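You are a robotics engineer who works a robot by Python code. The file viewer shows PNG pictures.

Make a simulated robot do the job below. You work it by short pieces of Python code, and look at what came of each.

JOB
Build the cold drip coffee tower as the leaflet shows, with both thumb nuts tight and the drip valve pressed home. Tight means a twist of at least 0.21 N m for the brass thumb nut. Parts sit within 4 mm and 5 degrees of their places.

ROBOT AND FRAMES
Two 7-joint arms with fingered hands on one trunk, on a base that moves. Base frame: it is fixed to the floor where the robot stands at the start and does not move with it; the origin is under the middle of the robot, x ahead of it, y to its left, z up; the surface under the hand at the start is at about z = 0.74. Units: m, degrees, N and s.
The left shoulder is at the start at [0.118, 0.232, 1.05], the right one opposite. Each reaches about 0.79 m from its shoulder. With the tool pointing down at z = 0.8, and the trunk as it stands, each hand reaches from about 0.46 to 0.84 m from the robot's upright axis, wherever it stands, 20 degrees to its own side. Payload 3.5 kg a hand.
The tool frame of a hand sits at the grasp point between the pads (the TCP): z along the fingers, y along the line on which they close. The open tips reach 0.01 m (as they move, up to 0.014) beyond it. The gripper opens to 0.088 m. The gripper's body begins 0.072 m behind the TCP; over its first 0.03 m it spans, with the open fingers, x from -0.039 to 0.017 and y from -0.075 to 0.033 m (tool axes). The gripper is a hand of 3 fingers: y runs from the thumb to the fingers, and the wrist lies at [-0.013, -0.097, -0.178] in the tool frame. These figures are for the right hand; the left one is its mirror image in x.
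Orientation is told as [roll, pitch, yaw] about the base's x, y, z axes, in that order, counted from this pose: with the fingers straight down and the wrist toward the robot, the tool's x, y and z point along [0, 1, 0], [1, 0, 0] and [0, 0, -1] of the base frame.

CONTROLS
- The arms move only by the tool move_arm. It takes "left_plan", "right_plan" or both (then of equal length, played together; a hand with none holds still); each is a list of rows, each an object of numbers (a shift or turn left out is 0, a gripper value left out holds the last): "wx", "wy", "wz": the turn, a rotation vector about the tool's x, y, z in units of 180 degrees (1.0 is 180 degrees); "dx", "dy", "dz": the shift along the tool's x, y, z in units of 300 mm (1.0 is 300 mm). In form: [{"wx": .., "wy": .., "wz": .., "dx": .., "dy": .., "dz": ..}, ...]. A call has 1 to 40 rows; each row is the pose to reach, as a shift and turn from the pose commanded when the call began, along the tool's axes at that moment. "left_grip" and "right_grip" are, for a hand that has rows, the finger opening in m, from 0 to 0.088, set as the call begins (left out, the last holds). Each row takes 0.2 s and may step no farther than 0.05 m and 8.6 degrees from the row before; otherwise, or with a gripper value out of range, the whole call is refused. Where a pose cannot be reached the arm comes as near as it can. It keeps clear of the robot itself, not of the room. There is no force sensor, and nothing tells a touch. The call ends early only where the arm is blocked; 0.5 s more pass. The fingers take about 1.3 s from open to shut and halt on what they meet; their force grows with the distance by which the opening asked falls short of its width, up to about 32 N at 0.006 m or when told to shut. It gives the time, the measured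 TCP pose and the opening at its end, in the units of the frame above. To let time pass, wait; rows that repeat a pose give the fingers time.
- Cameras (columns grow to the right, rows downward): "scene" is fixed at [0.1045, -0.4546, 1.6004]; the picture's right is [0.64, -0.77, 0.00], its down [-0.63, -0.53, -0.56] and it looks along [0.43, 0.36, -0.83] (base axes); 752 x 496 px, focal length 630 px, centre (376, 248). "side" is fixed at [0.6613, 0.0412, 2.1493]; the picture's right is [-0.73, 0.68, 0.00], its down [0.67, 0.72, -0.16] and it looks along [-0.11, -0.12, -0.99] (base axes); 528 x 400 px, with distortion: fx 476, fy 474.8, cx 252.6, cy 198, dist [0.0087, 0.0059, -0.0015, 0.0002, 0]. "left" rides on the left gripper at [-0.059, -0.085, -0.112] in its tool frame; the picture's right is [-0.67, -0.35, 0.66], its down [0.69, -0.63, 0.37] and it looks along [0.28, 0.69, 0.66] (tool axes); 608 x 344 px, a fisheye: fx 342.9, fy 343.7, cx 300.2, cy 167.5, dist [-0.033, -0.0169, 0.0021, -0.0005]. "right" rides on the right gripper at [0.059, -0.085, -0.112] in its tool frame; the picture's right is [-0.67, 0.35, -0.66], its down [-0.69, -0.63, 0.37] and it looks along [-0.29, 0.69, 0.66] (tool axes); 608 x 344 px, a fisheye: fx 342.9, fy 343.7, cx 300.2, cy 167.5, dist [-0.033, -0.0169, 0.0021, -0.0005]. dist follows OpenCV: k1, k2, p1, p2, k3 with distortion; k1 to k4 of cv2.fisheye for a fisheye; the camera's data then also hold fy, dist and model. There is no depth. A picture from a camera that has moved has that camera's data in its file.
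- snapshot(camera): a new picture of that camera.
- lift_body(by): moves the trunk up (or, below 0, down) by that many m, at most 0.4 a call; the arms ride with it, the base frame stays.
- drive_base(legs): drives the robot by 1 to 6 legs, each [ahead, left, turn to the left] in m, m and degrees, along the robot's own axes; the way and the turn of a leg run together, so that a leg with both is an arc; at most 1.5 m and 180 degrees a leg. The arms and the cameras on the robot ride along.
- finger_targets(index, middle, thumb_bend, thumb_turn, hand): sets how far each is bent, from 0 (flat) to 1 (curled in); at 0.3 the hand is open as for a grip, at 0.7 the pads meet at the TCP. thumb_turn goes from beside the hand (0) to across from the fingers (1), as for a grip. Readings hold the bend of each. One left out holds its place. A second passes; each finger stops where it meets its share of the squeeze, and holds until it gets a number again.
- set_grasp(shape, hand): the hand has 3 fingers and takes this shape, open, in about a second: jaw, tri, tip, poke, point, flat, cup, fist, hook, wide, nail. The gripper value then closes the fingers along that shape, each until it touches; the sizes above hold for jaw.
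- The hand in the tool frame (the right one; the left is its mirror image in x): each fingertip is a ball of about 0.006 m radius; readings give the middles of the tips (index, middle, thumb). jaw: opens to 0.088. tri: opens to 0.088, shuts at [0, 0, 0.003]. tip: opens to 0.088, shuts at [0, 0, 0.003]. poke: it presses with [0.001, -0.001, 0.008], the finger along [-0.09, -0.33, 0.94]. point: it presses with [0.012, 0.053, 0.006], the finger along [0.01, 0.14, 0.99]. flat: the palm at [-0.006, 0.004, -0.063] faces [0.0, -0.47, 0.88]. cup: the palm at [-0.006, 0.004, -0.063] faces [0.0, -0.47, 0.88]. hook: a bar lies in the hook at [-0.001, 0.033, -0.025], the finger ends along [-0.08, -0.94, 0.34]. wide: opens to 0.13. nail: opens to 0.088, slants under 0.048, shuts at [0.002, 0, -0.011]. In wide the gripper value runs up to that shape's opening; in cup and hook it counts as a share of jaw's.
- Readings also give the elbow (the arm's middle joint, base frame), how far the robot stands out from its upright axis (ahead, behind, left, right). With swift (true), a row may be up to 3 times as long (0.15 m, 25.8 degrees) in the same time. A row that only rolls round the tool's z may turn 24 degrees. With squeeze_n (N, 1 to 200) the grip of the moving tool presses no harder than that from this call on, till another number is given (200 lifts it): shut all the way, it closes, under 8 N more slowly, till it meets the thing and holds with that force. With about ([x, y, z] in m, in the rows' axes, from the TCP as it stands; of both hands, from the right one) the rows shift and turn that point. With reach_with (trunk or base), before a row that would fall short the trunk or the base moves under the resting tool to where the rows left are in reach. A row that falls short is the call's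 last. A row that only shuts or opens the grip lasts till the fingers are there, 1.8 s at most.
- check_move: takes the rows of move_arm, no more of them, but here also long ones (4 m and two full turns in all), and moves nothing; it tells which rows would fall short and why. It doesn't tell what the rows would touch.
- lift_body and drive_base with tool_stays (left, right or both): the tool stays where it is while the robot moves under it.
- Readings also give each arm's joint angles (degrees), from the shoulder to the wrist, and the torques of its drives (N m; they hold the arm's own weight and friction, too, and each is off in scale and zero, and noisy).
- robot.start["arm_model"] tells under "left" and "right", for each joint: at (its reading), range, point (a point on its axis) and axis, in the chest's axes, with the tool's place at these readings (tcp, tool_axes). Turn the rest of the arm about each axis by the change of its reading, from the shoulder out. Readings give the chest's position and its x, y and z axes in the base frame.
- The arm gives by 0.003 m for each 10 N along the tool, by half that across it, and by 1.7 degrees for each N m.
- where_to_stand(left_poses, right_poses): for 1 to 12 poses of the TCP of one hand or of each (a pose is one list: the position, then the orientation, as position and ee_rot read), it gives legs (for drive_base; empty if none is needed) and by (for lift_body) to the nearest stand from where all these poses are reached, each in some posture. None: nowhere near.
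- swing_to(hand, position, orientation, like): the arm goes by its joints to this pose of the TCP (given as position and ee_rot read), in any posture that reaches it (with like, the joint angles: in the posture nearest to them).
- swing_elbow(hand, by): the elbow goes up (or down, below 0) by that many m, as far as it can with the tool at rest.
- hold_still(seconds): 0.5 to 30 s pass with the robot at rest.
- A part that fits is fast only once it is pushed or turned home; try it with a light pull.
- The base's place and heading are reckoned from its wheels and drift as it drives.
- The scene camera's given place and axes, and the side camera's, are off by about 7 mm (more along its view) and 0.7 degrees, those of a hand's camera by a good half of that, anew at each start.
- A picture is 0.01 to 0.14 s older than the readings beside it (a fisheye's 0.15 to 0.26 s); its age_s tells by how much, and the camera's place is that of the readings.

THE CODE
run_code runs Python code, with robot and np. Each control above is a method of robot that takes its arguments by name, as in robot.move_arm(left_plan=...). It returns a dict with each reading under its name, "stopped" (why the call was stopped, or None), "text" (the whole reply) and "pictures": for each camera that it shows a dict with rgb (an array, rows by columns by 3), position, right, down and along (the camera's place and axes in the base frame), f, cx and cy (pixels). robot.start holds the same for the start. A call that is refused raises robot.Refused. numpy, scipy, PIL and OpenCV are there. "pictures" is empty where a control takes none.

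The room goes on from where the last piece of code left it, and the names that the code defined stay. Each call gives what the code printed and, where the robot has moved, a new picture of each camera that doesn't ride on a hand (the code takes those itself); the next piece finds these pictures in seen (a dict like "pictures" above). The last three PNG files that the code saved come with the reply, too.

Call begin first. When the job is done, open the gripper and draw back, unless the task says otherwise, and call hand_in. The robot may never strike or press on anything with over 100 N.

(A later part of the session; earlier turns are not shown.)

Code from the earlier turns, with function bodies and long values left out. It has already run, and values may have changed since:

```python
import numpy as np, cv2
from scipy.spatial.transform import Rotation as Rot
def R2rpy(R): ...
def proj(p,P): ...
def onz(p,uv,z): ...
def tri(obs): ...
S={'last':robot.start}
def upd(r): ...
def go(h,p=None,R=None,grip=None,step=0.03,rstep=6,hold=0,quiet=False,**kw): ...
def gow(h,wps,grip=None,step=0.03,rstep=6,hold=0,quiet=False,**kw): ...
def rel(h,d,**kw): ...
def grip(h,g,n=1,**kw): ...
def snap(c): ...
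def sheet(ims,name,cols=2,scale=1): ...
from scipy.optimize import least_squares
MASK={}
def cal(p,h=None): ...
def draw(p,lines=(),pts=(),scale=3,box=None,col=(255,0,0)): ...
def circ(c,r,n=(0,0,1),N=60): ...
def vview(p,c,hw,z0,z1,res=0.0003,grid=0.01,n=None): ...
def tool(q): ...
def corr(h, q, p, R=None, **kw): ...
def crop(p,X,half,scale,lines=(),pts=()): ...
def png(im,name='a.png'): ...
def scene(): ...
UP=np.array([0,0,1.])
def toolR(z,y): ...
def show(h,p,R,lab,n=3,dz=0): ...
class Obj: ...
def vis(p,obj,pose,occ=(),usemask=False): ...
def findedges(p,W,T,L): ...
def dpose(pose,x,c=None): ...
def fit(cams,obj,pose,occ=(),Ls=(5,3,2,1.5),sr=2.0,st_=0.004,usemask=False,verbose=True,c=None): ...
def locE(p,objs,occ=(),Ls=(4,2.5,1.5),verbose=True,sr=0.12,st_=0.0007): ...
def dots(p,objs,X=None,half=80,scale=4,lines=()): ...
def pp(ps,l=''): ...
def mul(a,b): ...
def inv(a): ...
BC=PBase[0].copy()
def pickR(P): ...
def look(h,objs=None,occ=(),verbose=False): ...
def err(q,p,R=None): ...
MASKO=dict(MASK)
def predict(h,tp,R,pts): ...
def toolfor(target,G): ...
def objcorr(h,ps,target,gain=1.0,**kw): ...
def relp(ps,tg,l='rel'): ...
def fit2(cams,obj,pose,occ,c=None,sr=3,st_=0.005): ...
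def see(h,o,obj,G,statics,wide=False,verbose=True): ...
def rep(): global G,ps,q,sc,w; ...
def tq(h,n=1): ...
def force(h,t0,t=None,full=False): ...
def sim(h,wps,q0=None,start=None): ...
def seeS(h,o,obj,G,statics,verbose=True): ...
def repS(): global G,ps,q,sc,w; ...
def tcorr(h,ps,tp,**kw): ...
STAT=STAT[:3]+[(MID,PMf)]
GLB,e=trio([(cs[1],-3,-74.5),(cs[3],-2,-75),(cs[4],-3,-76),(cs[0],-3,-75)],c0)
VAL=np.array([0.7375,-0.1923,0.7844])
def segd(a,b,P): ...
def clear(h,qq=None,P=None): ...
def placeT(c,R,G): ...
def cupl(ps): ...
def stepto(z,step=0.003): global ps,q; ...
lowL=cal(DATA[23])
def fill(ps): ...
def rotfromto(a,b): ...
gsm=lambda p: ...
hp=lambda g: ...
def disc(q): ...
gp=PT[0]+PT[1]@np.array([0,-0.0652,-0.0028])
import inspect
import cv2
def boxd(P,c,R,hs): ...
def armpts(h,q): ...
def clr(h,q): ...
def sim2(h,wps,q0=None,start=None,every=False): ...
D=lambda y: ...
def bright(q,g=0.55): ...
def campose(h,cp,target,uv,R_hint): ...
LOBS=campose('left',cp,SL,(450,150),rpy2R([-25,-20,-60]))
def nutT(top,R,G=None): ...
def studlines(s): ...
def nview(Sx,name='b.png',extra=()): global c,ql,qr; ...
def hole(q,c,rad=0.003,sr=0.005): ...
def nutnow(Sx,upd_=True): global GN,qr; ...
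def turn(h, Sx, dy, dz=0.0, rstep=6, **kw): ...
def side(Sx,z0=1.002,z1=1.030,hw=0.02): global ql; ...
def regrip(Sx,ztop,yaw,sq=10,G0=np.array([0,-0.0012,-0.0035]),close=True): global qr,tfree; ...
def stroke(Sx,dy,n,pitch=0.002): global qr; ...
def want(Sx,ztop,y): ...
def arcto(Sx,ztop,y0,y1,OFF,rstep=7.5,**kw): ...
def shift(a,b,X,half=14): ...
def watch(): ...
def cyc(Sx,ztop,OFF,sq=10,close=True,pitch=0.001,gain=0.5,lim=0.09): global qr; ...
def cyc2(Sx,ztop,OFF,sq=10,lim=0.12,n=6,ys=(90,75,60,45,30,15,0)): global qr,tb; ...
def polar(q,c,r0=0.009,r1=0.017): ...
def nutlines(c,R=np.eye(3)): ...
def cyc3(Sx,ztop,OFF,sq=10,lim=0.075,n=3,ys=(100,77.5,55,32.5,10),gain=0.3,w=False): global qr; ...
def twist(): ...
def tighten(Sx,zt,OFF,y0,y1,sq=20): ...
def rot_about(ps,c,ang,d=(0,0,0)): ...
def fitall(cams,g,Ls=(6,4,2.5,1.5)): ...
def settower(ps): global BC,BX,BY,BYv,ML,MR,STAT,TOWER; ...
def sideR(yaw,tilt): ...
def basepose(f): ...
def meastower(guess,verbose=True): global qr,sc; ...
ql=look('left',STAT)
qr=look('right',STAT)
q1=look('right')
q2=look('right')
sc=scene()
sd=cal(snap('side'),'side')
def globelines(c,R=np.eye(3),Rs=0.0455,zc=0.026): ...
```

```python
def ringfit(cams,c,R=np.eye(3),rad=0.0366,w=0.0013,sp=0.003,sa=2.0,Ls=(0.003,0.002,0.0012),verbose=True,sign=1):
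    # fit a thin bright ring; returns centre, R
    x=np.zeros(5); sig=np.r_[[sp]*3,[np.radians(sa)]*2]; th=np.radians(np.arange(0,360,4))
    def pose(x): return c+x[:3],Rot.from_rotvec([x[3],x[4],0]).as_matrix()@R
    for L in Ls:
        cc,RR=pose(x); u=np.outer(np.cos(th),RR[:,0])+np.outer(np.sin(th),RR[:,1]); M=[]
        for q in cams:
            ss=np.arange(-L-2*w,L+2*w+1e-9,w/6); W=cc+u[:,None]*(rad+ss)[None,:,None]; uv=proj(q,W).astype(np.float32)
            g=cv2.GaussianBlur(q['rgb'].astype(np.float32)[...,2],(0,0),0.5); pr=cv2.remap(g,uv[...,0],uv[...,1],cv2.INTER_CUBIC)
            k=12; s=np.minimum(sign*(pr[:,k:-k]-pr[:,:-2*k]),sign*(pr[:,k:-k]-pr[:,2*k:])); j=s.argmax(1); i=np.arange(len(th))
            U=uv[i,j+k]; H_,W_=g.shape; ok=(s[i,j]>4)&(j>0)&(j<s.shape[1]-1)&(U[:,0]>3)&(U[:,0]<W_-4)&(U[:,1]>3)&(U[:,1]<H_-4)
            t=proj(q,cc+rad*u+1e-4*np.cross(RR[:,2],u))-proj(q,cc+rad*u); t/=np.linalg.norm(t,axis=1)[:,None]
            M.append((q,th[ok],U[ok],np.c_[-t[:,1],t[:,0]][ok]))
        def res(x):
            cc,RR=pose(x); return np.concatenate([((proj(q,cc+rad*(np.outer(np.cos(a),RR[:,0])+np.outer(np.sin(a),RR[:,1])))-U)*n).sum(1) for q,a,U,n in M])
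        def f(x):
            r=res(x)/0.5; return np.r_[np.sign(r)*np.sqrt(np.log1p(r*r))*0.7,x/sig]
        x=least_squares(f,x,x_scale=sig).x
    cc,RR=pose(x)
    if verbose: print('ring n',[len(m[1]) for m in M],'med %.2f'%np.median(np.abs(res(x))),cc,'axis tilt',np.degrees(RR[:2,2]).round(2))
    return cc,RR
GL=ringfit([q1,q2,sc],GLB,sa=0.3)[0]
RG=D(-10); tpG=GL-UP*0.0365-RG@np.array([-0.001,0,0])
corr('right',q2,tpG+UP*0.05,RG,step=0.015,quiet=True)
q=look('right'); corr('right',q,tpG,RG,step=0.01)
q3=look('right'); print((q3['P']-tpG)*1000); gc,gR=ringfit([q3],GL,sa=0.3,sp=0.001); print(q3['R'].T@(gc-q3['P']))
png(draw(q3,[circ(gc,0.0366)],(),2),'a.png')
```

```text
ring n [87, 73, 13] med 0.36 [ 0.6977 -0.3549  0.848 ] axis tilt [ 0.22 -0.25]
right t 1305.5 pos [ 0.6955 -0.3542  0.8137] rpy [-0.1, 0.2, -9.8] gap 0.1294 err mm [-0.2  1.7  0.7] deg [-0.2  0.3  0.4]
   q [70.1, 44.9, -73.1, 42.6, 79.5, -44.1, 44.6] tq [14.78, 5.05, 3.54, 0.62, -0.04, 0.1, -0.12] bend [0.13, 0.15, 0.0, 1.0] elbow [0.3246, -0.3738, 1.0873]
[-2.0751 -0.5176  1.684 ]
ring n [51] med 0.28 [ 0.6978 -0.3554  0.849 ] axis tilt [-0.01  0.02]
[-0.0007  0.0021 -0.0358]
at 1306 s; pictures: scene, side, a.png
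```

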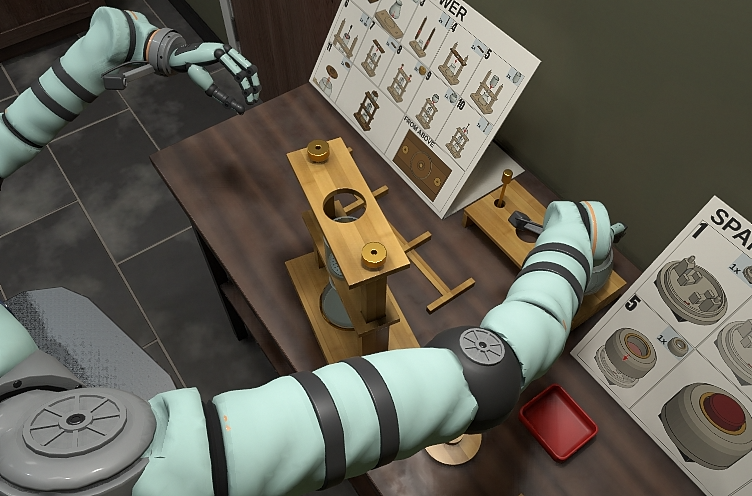

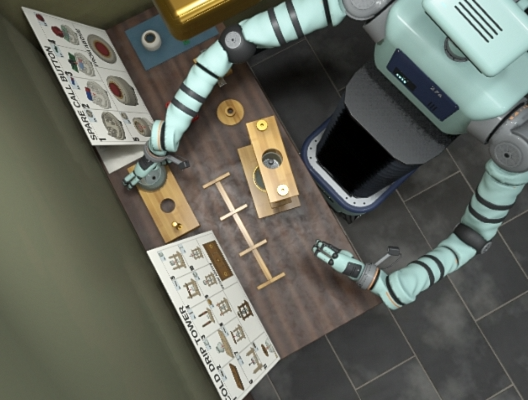

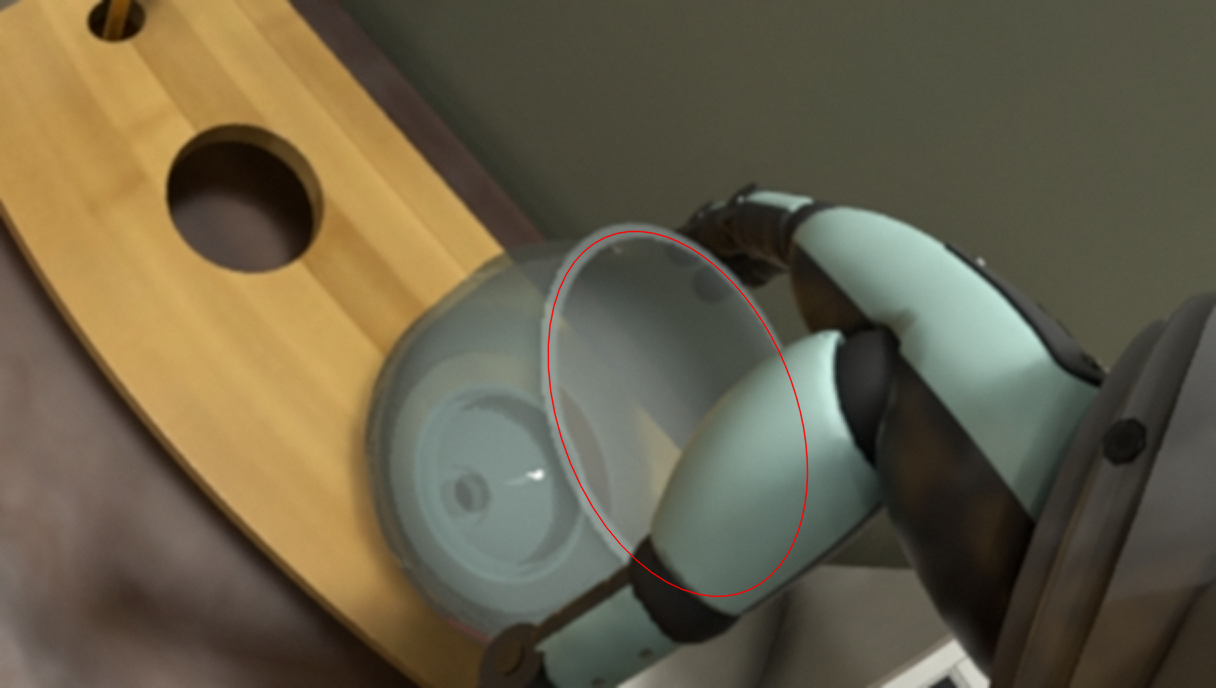

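```python
rel('right',[0.0018,0.0002,-0.0012],quiet=True)
q3=look('right'); t0=tq('right',3)
grip('right',0.0,squeeze_n=12)
q4=look('right'); print(q4['tips'],force('right',t0,tq('right',3)))
gc,gR=ringfit([q4],GL,rad=0.037,sa=1.5,sp=0.001); print(q4['R'].T@(gc-q4['P']))
ql=look('left',STAT)
sheet([draw(q4,[circ(gc,0.037,gR[:,2])],(),2), vview(bright(ql,0.7),np.r_[GLB[:2],0],0.09,0.76,0.90,res=0.0002,grid=0.01)],'a.png',cols=1)
```

```text
right t 1310.0 pos [ 0.6978 -0.3537  0.8124] rpy [-0.1, 0.1, -9.9] gap 0.1129 err mm [0.3 2.  0.6] deg [-0.2  0.2  0.3]
   q [70.2, 44.3, -73.0, 41.5, 79.7, -44.0, 44.0] tq [14.85, 5.52, 3.52, 0.35, -0.15, 0.0, -0.09] bend [0.24, 0.29, 0.0, 1.0] elbow [0.3257, -0.3692, 1.0856]
[[ 0.0056  0.0537  0.0003]
 [-0.0093  0.0495  0.0032]
 [-0.001  -0.07   -0.0119]] [0.9 0.6 2.1]
ring n [48] med 0.30 [ 0.6994 -0.3547  0.8495] axis tilt [ 0.8  -0.47]
[-0.0011  0.0007 -0.0364]
at 1313 s; pictures: scene, side, a.png
```

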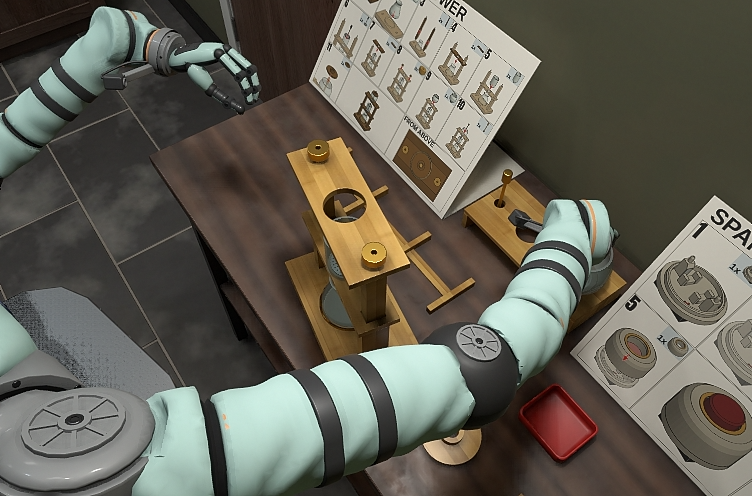

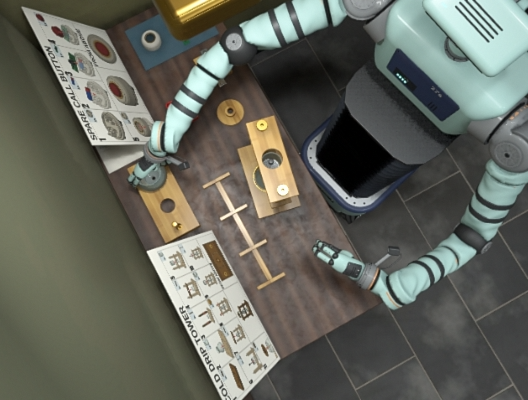

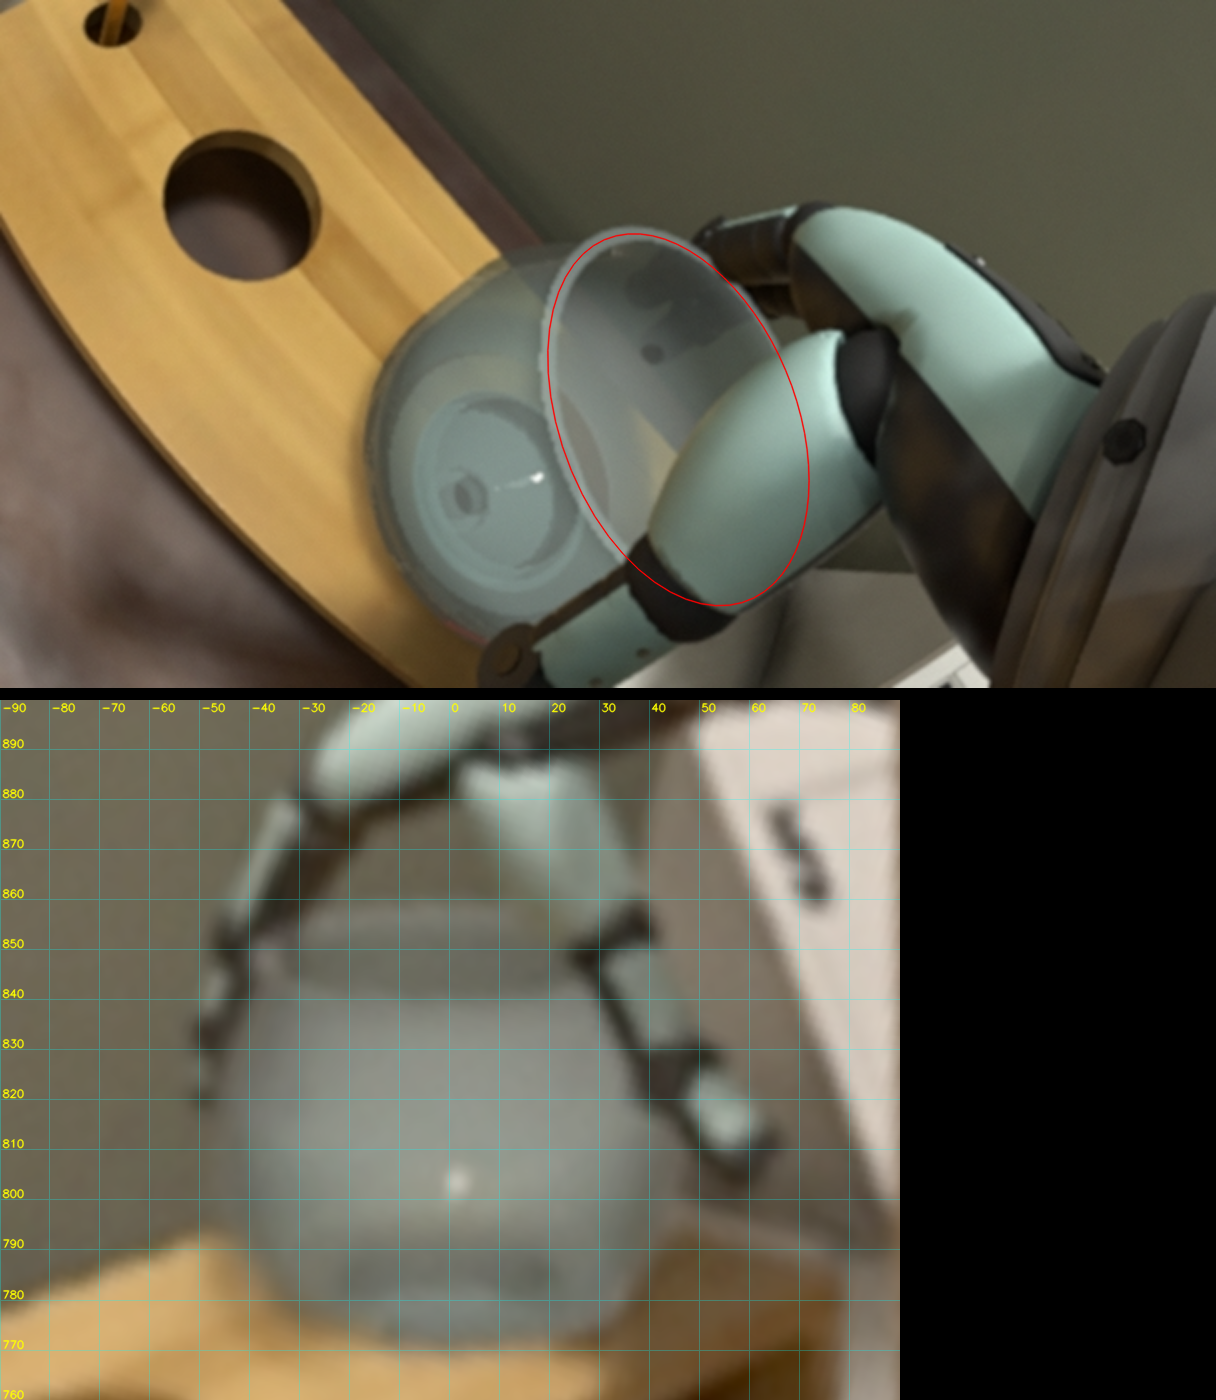

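```python
grip('right',0.13)
q=look('right'); gc,gR=ringfit([q],GL,rad=0.037,sa=0.3,sp=0.001)
RG=Rot.from_rotvec(-np.radians(10)*D(-10)[:,0]).as_matrix()@D(-10); print('tool z',RG[:,2],R2rpy(RG))
tpG=GL-UP*0.021+RG[:,0]*0.001
corr('right',q,tpG,RG,step=0.006,rstep=3,quiet=True)
q=look('right'); print((q['P']-tpG)*1000)
if np.linalg.norm(q['P']-tpG)>0.001: rel('right',(tpG-q['P'])*0.8,quiet=True)
t0=tq('right',3)
grip('right',0.0,squeeze_n=12)
q4=look('right'); print(q4['tips'],force('right',t0,tq('right',3)),(q4['P']-tpG)*1000)
gc,gR=ringfit([q4],GL,rad=0.037,sa=1.5,sp=0.001); print(q4['R'].T@(gc-q4['P']))
ql=look('left',STAT)
sheet([draw(q4,[circ(gc,0.037,gR[:,2])],(),2), vview(bright(ql,0.7),np.r_[GLB[:2],0],0.09,0.76,0.90,res=0.0002,grid=0.01)],'a.png',cols=1)
```

```text
right t 1314.0 pos [ 0.698  -0.3537  0.8127] rpy [0.0, 0.0, -9.8] gap 0.1298 err mm [0.5 2.  0.9] deg [-0.1  0.1  0.4]
   q [70.2, 44.1, -72.8, 41.0, 80.1, -43.9, 43.4] tq [14.77, 4.82, 3.47, 0.87, -0.03, 0.26, -0.06] bend [0.13, 0.16, 0.0, 1.0] elbow [0.3286, -0.3688, 1.0837]
ring n [51] med 0.25 [ 0.6999 -0.3546  0.8487] axis tilt [ 0.27 -0.12]
tool z [ 0.171  -0.0302 -0.9848] [  0. -10. -10.]
[ 0.053  -2.0923 -1.7297]
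right t 1320.7 pos [ 0.6969 -0.3532  0.8272] rpy [0.3, -10.1, -10.3] gap 0.0777 err mm [-0.   1.7 -0.3] deg [ 0.1 -0.   0. ]
   q [68.3, 51.8, -76.3, 57.7, 55.7, -37.9, 68.8] tq [13.78, 5.1, 3.97, 0.78, -0.07, 0.1, -0.09] bend [0.33, 0.34, 0.35, 0.97] elbow [0.3092, -0.404, 1.0932]
[[ 0.0051  0.0466  0.0031]
 [-0.0089  0.0447  0.003 ]
 [-0.0013 -0.0523  0.0005]] [ 0.6 -0.3  3.5] [-0.8675  0.7029  0.2443]
ring n [47] med 0.19 [ 0.6972 -0.3559  0.8479] axis tilt [ 0.29 -0.38]
[-0.0025  0.0043 -0.0202]
at 1323 s; pictures: scene, side, a.png
```

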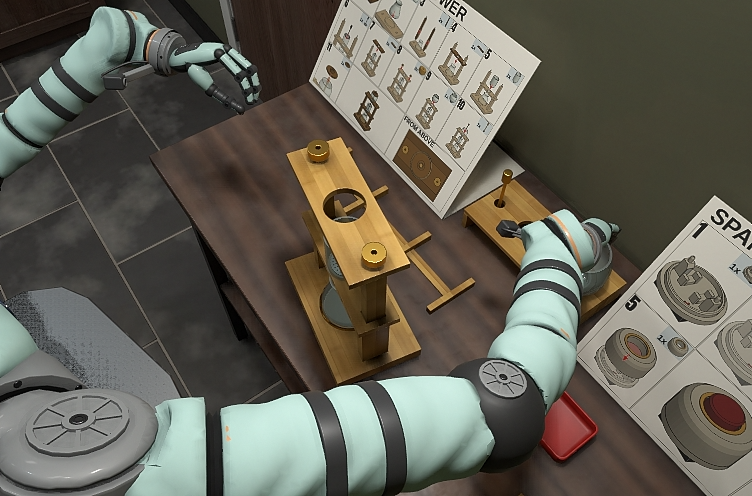

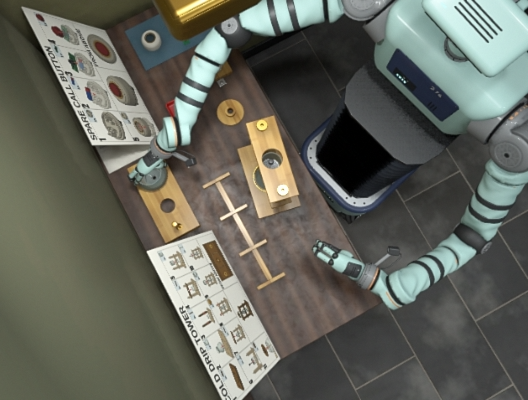

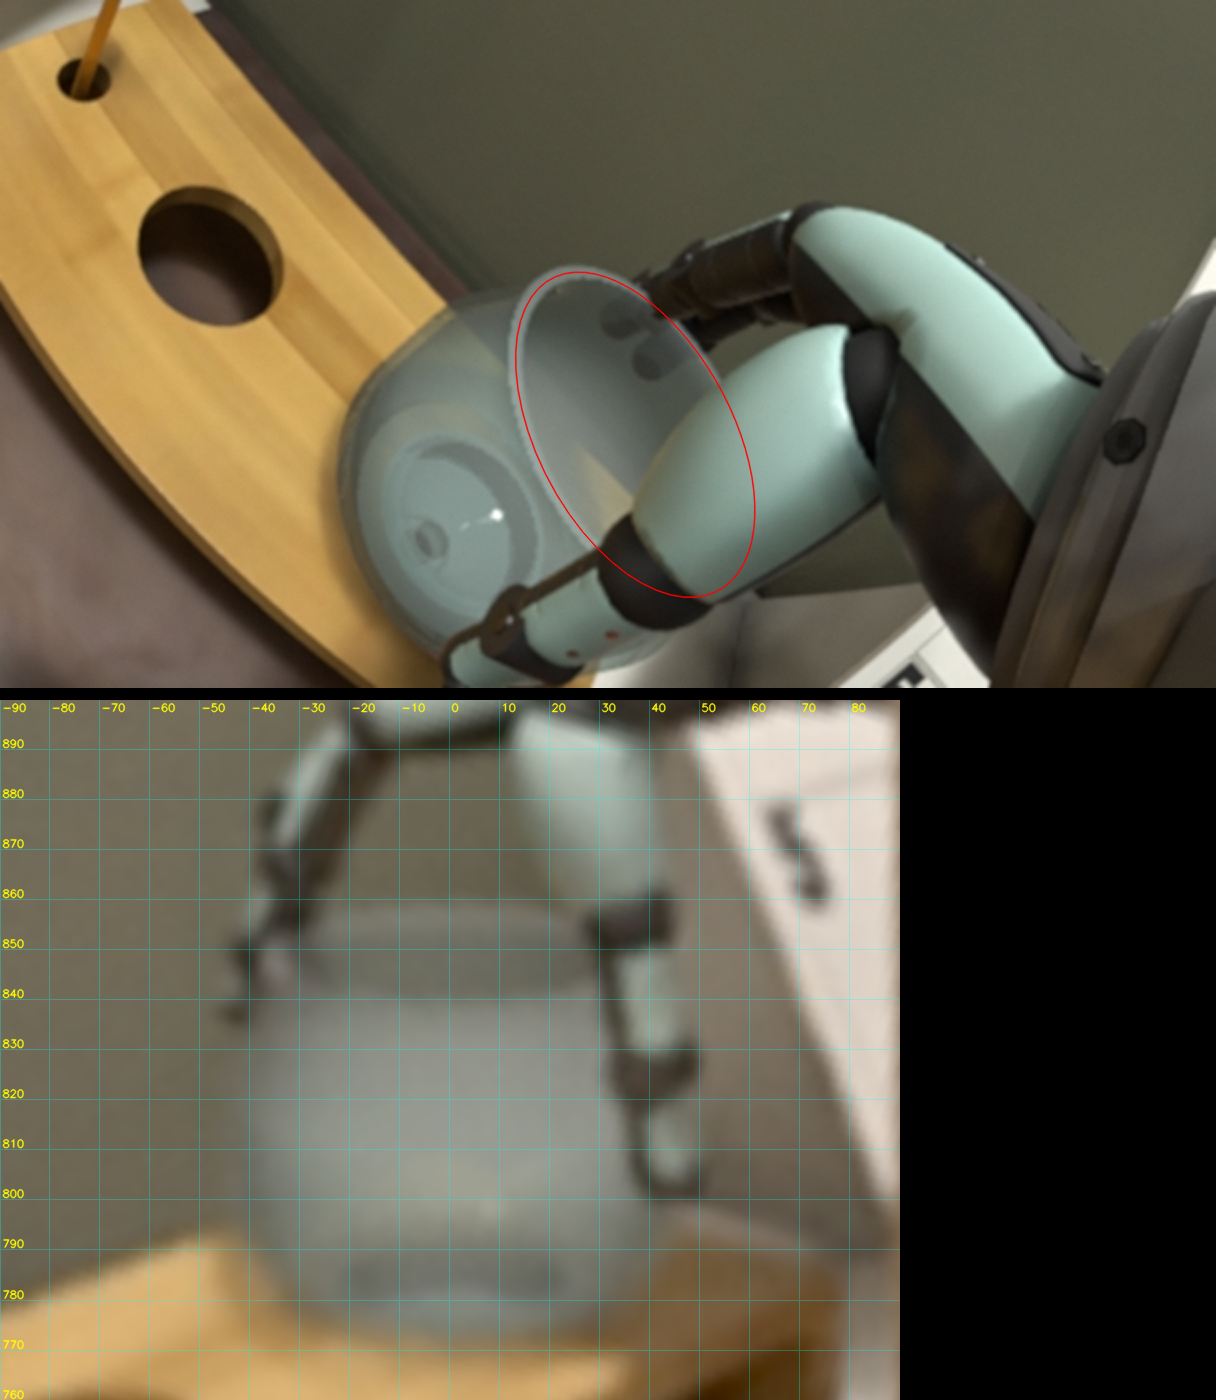

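```python
GG=mul(inv((q4['P'],q4['R'])),(gc,np.eye(3)))
def gnow(objs=None,cams=(),sa=1.5):
    global qr,GG,gp
    qr=look('right',objs); g0=mul((qr['P'],qr['R']),GG)
    gp=ringfit([qr]+list(cams),g0[0],g0[1],rad=0.037,sa=sa,sp=0.0015); GG=mul(inv((qr['P'],qr['R'])),gp)
    print('   in hand',(GG[0]*1000).round(1),'axis',np.degrees(GG[1][:2,2]).round(1),'tips',(qr['tips']*1000).round(1).tolist()); return gp
rel('right',[0,0,0.005],step=0.002); gnow(); print(force('right',t0,tq('right',3)))
upd(robot.hold_still(seconds=5)); gnow()
png(draw(qr,[circ(gp[0],0.037,gp[1][:,2])],(),2),'a.png')
```

```text
right t 1324.1 pos [ 0.6977 -0.3528  0.8305] rpy [0.4, -10.0, -10.3] gap 0.0783 err mm [ 0.8  2.1 -2. ] deg [0.2 0.1 0. ]
   q [68.6, 52.4, -76.2, 58.5, 56.4, -38.5, 68.6] tq [16.22, 6.29, 5.14, 0.53, -0.48, 0.2, 0.0] bend [0.33, 0.34, 0.34, 0.97] elbow [0.309, -0.4047, 1.0979]
ring n [47] med 0.23 [ 0.6981 -0.3563  0.8511] axis tilt [-0.25 -1.6 ]
   in hand [ -2.6   4.1 -19.7] axis [-1.2 10. ] tips [[5.1, 46.6, 3.1], [-10.2, 44.3, 2.7], [1.1, -51.2, 0.8]]
[-1.2 -0.1 -0.6]
ring n [52] med 0.25 [ 0.6963 -0.3558  0.8513] axis tilt [ 0.05 -2.12]
   in hand [ -2.4   2.4 -20.3] axis [-1.8 10.4] tips [[5.1, 46.6, 3.1], [-8.3, 45.3, 3.7], [-0.7, -51.4, 0.7]]
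at 1332 s; pictures: scene, side, a.png
```

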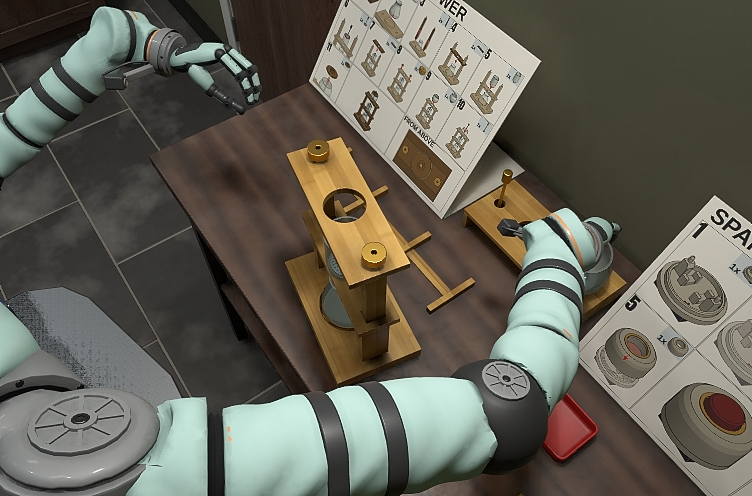

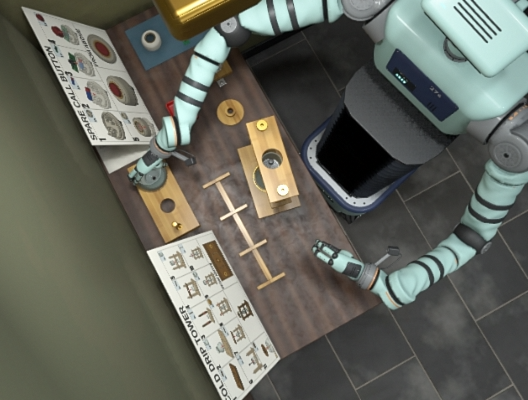

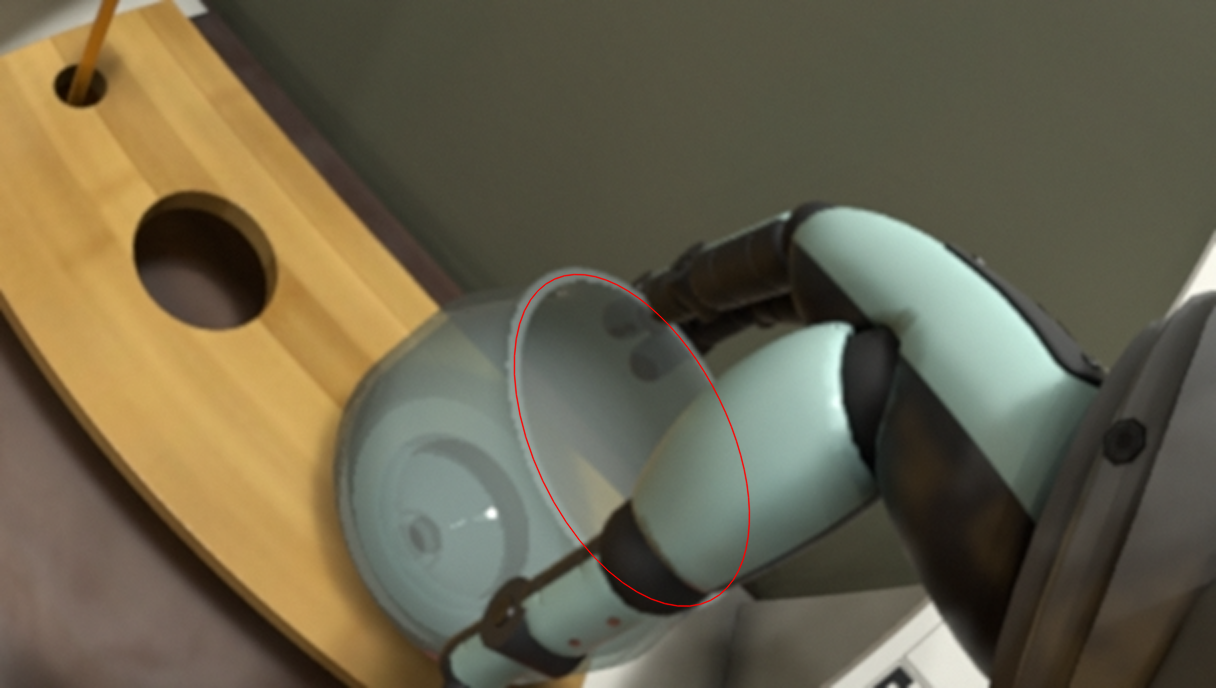

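```python
rel('right',[0,0,0.015],step=0.004,quiet=True); gnow()
rel('right',[0,0,0.035],step=0.007,quiet=True); gnow()
ql=look('left',STAT); sc=scene()
sheet([draw(qr,[circ(gp[0],0.037,gp[1][:,2])],(),2), vview(bright(ql,0.7),np.r_[GLB[:2],0],0.09,0.78,0.92,res=0.0002,grid=0.01)],'a.png',cols=1)
```

```text
ring n [53] med 0.27 [ 0.6947 -0.3544  0.8659] axis tilt [-0.14 -3.19]
   in hand [ -2.3   1.9 -20.5] axis [-2.9 10.4] tips [[5.1, 46.6, 3.1], [-8.3, 45.3, 3.7], [-0.3, -51.7, 1.9]]
ring n [54] med 0.24 [ 0.6973 -0.3546  0.9004] axis tilt [-0.39 -3.57]
   in hand [ -2.3   1.8 -20.4] axis [-3.2 10.2] tips [[5.1, 46.6, 3.1], [-8.3, 45.3, 3.7], [-0.3, -51.7, 1.9]]
at 1336 s; pictures: scene, side, a.png
```

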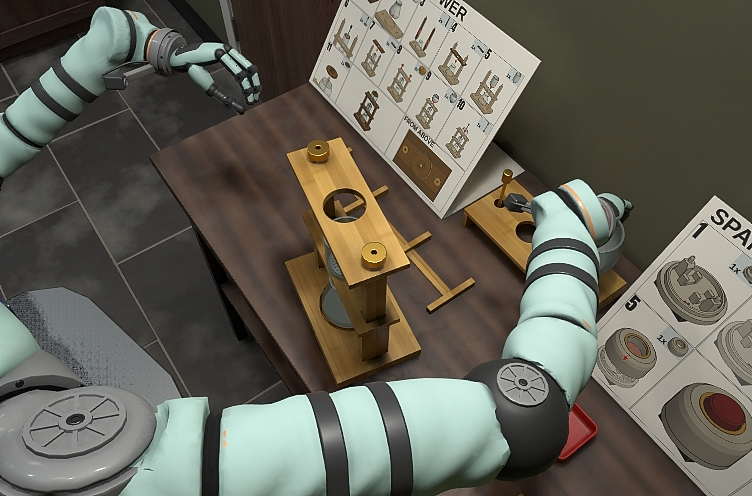

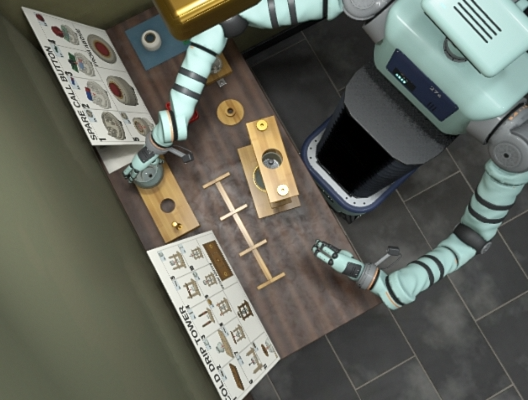

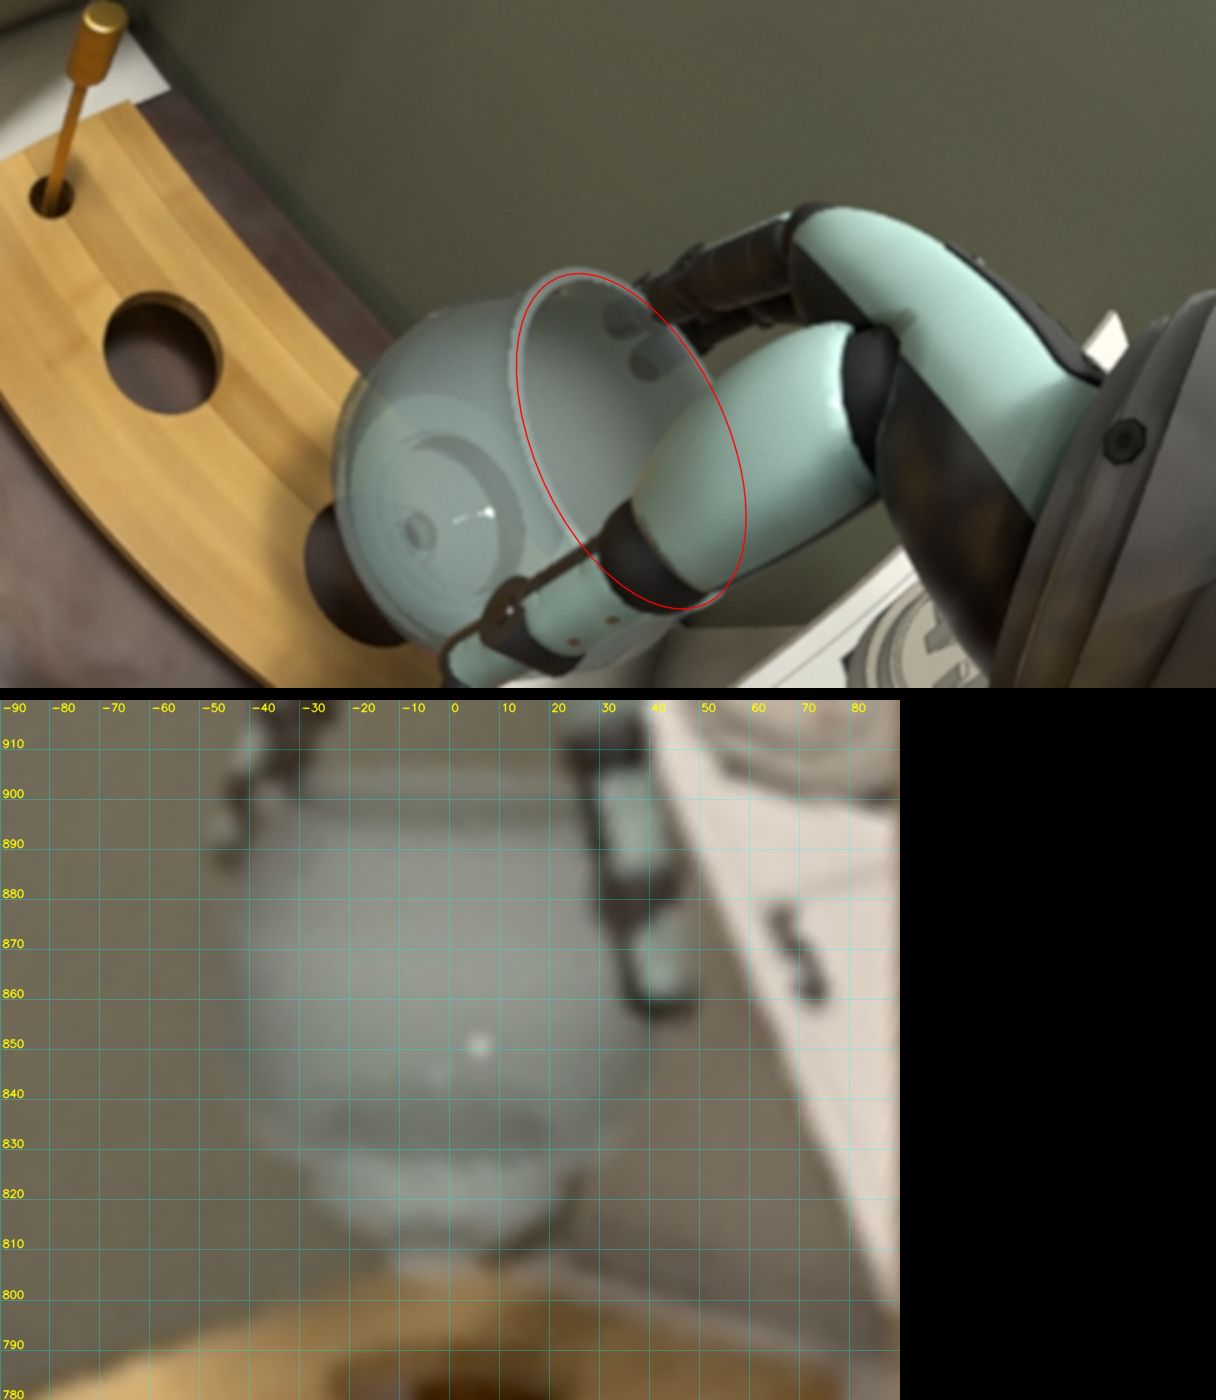

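```python
def gtool(c,yaw):
    # tool pose that puts the globe upright with rim centre c
    R=D(yaw); R=rotfromto(R@GG[1][:,2],UP)@R; return np.array(c)-R@GG[0],R
w=[gtool([0.68,-0.345,0.98],-10),gtool([0.60,-0.30,1.14],5),gtool(np.r_[BC[:2],1.145],25)]
sim2('right',w+[gtool(np.r_[BC[:2],1.0706],25)])
go('left',LOBS[0]+np.array([0.025,-0.015,0.01]),LOBS[1],quiet=True)
gow('right',w[:1],step=0.015,rstep=3,quiet=True); gnow()
gow('right',w[1:],step=0.02,rstep=3)
ql=look('left',STAT); gnow(STAT)
sheet([draw(qr,[circ(gp[0],0.037,gp[1][:,2])],(),2), draw(ql,[],(),2)],'a.png',cols=1)
```

```text
[ 0.682 -0.344  0.959] [ -3. -10. -10.] q [ 78.  63. -74.  76.  67. -58.  71.] marg 68 e 0.0000 {'fore': 0.095, 'hand': 0.127, 'cam': 0.125, 'up': 0.18}
[ 0.602 -0.299  1.119] [ -3. -10.   5.] q [ 91.  80. -68.  99.  91. -70.  61.] marg 45 e 0.0000 {'fore': 0.117, 'hand': 0.136, 'cam': 0.115, 'up': 0.206}
[ 0.446 -0.121  1.124] [ -3. -10.  25.] q [100.  76. -66. 133.  93. -80.  85.] marg 11 e 0.0000 {'fore': 0.2, 'hand': 0.14, 'cam': 0.159, 'up': 0.249}
[ 0.446 -0.121  1.05 ] [ -3. -10.  25.] q [ 90.  74. -70. 137.  76. -77.  90.] marg 7 e 0.0000 {'fore': 0.131, 'hand': 0.067, 'cam': 0.111, 'up': 0.236}
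ring n [47] med 0.21 [ 0.6809 -0.3429  0.9779] axis tilt [ 0.44 -0.59]
   in hand [ -2.3   2.1 -20.1] axis [-3.6 10.4] tips [[4.8, 48.5, 2.6], [-8.3, 45.3, 3.7], [0.1, -51.7, 1.3]]
right t 1343.8 pos [ 0.4446 -0.1185  1.1224] rpy [-3.4, -9.9, 25.2] gap 0.0795 err mm [-1.2  2.6 -2.1] deg [-0.3  0.3 -0.1]
   q [101.5, 75.9, -67.6, 133.5, 93.4, -80.7, 86.3] tq [10.73, 2.94, 5.4, -0.82, -0.65, 0.01, -0.03] bend [0.32, 0.35, 0.34, 0.97] elbow [0.2536, -0.4524, 1.2726]
ring n [26] med 0.26 [ 0.4446 -0.1201  1.1425] axis tilt [ 1.02 -1.12]
   in hand [ -2.6   1.7 -19.7] axis [-4.9 10.4] tips [[5.1, 45.9, 3.3], [-8.5, 43.8, 4.4], [-1.6, -51.7, 1.8]]
at 1345 s; pictures: scene, side, a.png
```

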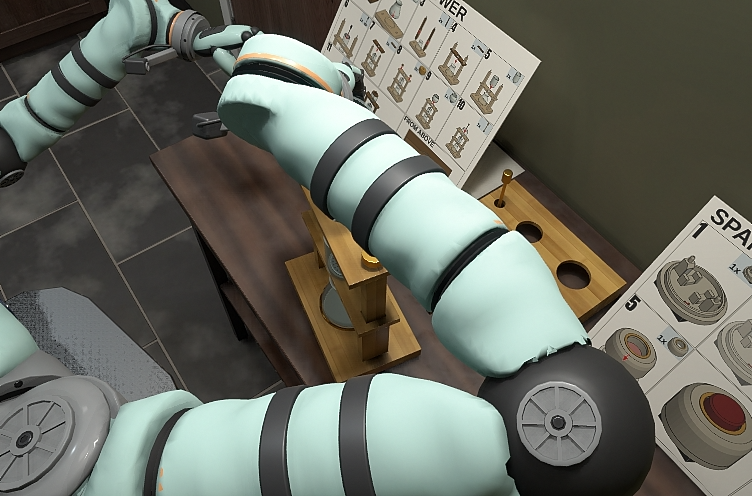

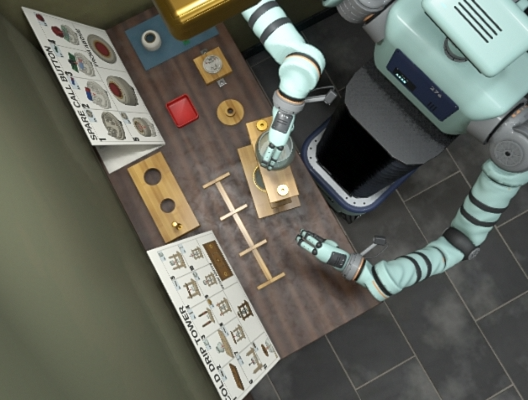

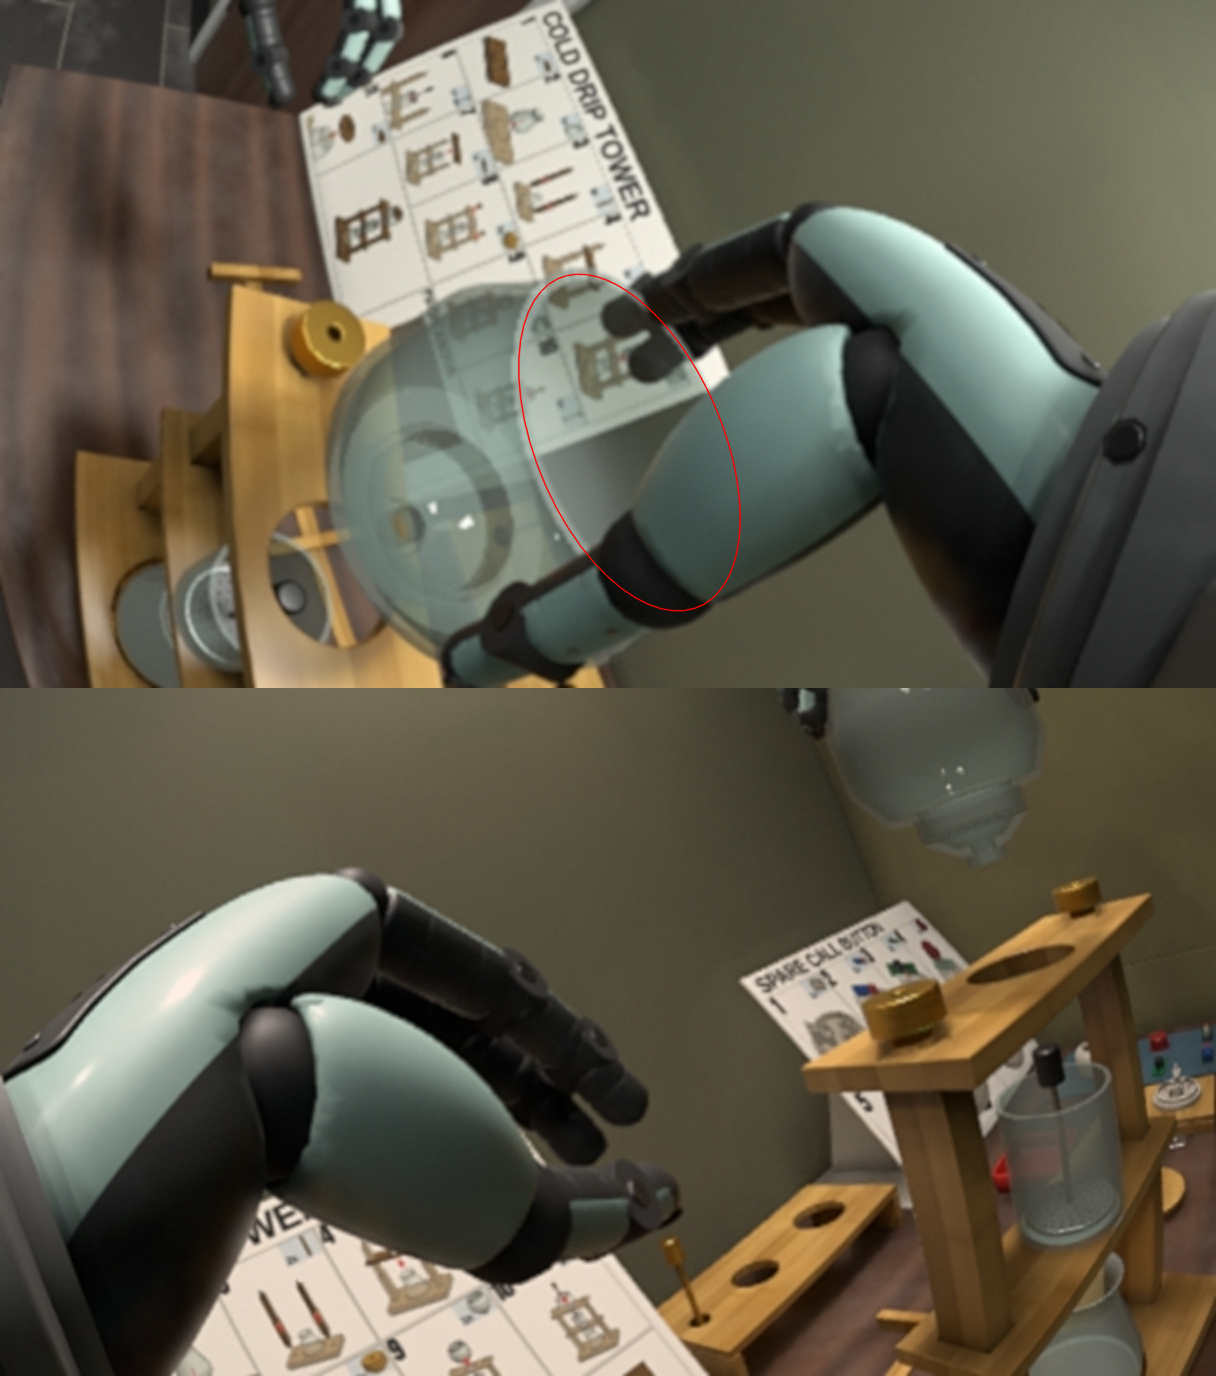

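```python
TC=STAT[4][1][0].copy(); print(TC)
def gaim(z,d=(0,0),step=0.008):
    p,R=gtool(np.r_[TC[:2]+np.array(d),z],25); return corr('right',qr,p,R,step=step,rstep=2,quiet=True)
def gview():
    global ql
    ql=look('left',STAT); gnow(STAT); print('rim-hole',((gp[0]-TC)*1000).round(1))
    n=gp[1][:,2]; L=[circ(gp[0],0.037,n),circ(gp[0]-n*0.064,0.0245,n),circ(gp[0]-n*0.078,0.0245,n),circ(gp[0]-n*0.095,0.005,n)]
    sheet([vview(bright(ql,0.7),np.r_[TC[:2],0],0.06,0.98,1.12,res=0.00016,grid=0.01),crop(qr,gp[0]-n*0.04,120,3,lines=L)],'a.png',cols=2)
gaim(1.098); gview()
```

```text
[ 0.4449 -0.1226  1.0065]
ring n [29] med 0.44 [ 0.4468 -0.1221  1.0988] axis tilt [ 0.29 -0.86]
   in hand [ -2.4   1.9 -19.7] axis [-5.5 10.5] tips [[5.1, 45.9, 3.3], [-8.5, 43.8, 4.4], [0.1, -51.1, 1.4]]
rim-hole [ 1.9  0.5 92.3]
at 1347 s; pictures: scene, side, a.png
```

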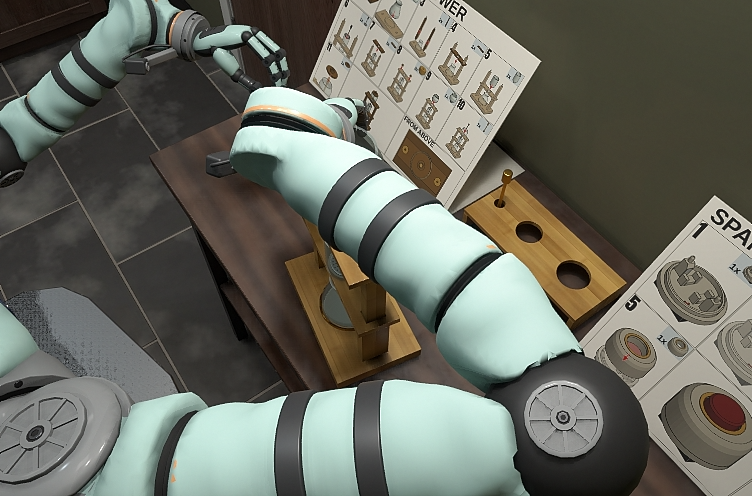

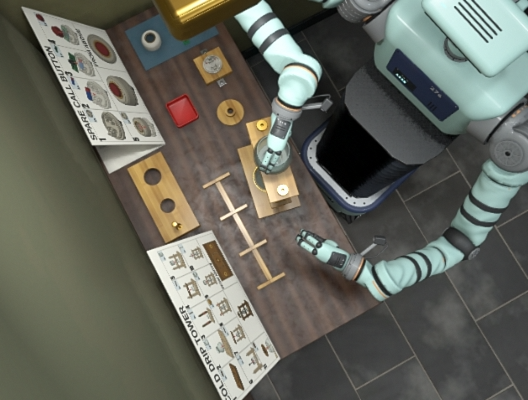

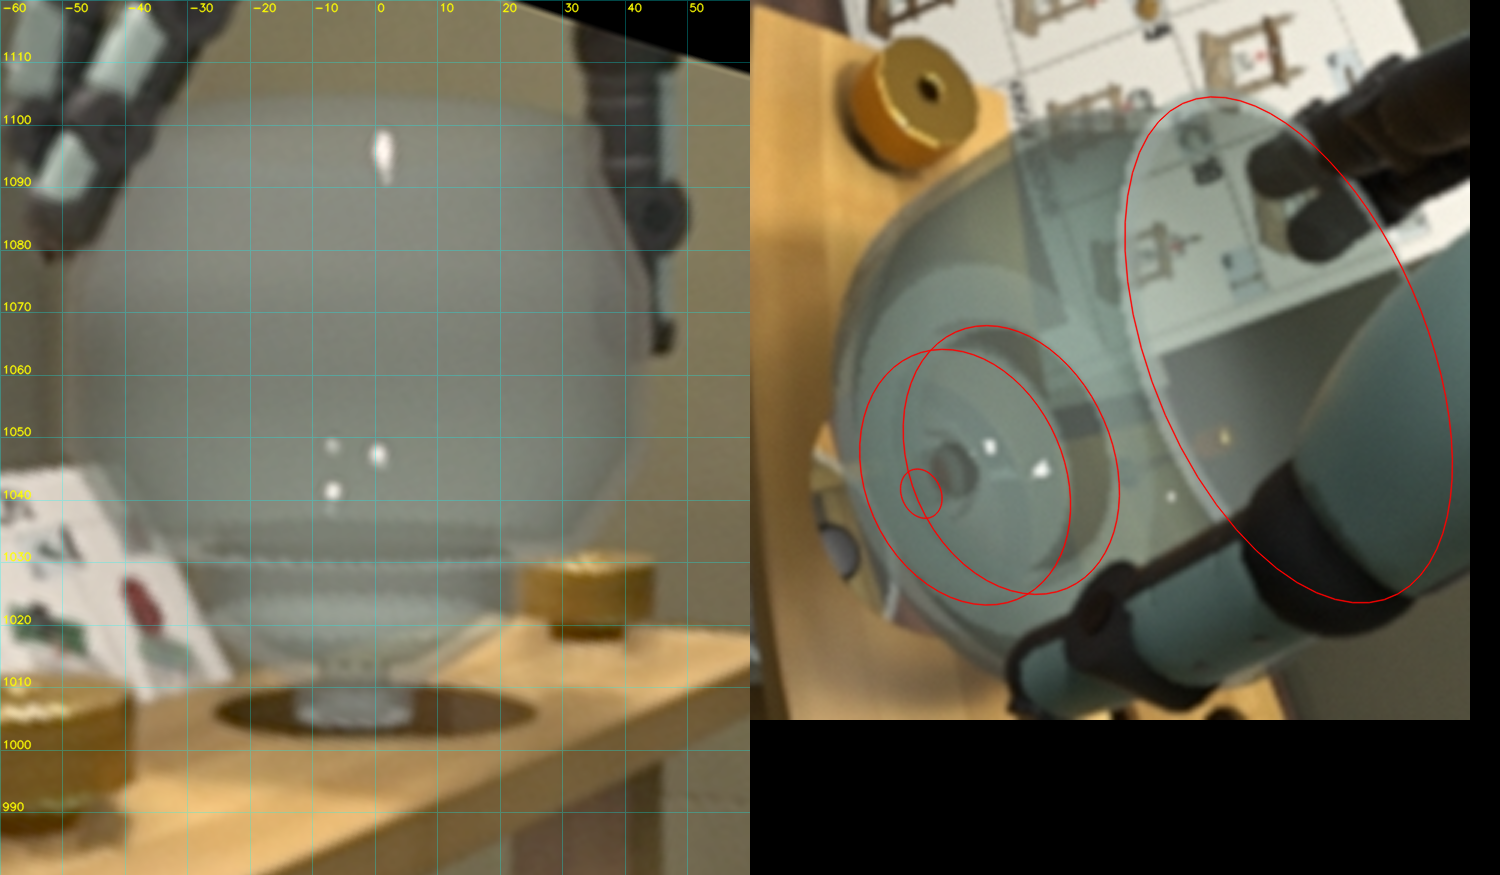

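```python
gaim(1.088,d=(-0.0014,0.0),step=0.004); gview(); t0=tq('right',3)
```

```text
ring n [27] med 0.55 [ 0.4425 -0.1223  1.0886] axis tilt [ 0.49 -0.34]
   in hand [ -2.4   1.7 -19.5] axis [-6.  10.7] tips [[5.0, 48.0, 3.0], [-8.5, 43.8, 4.4], [-2.3, -51.1, 1.2]]
rim-hole [-2.4  0.3 82.1]
at 1351 s; pictures: scene, side, a.png
```

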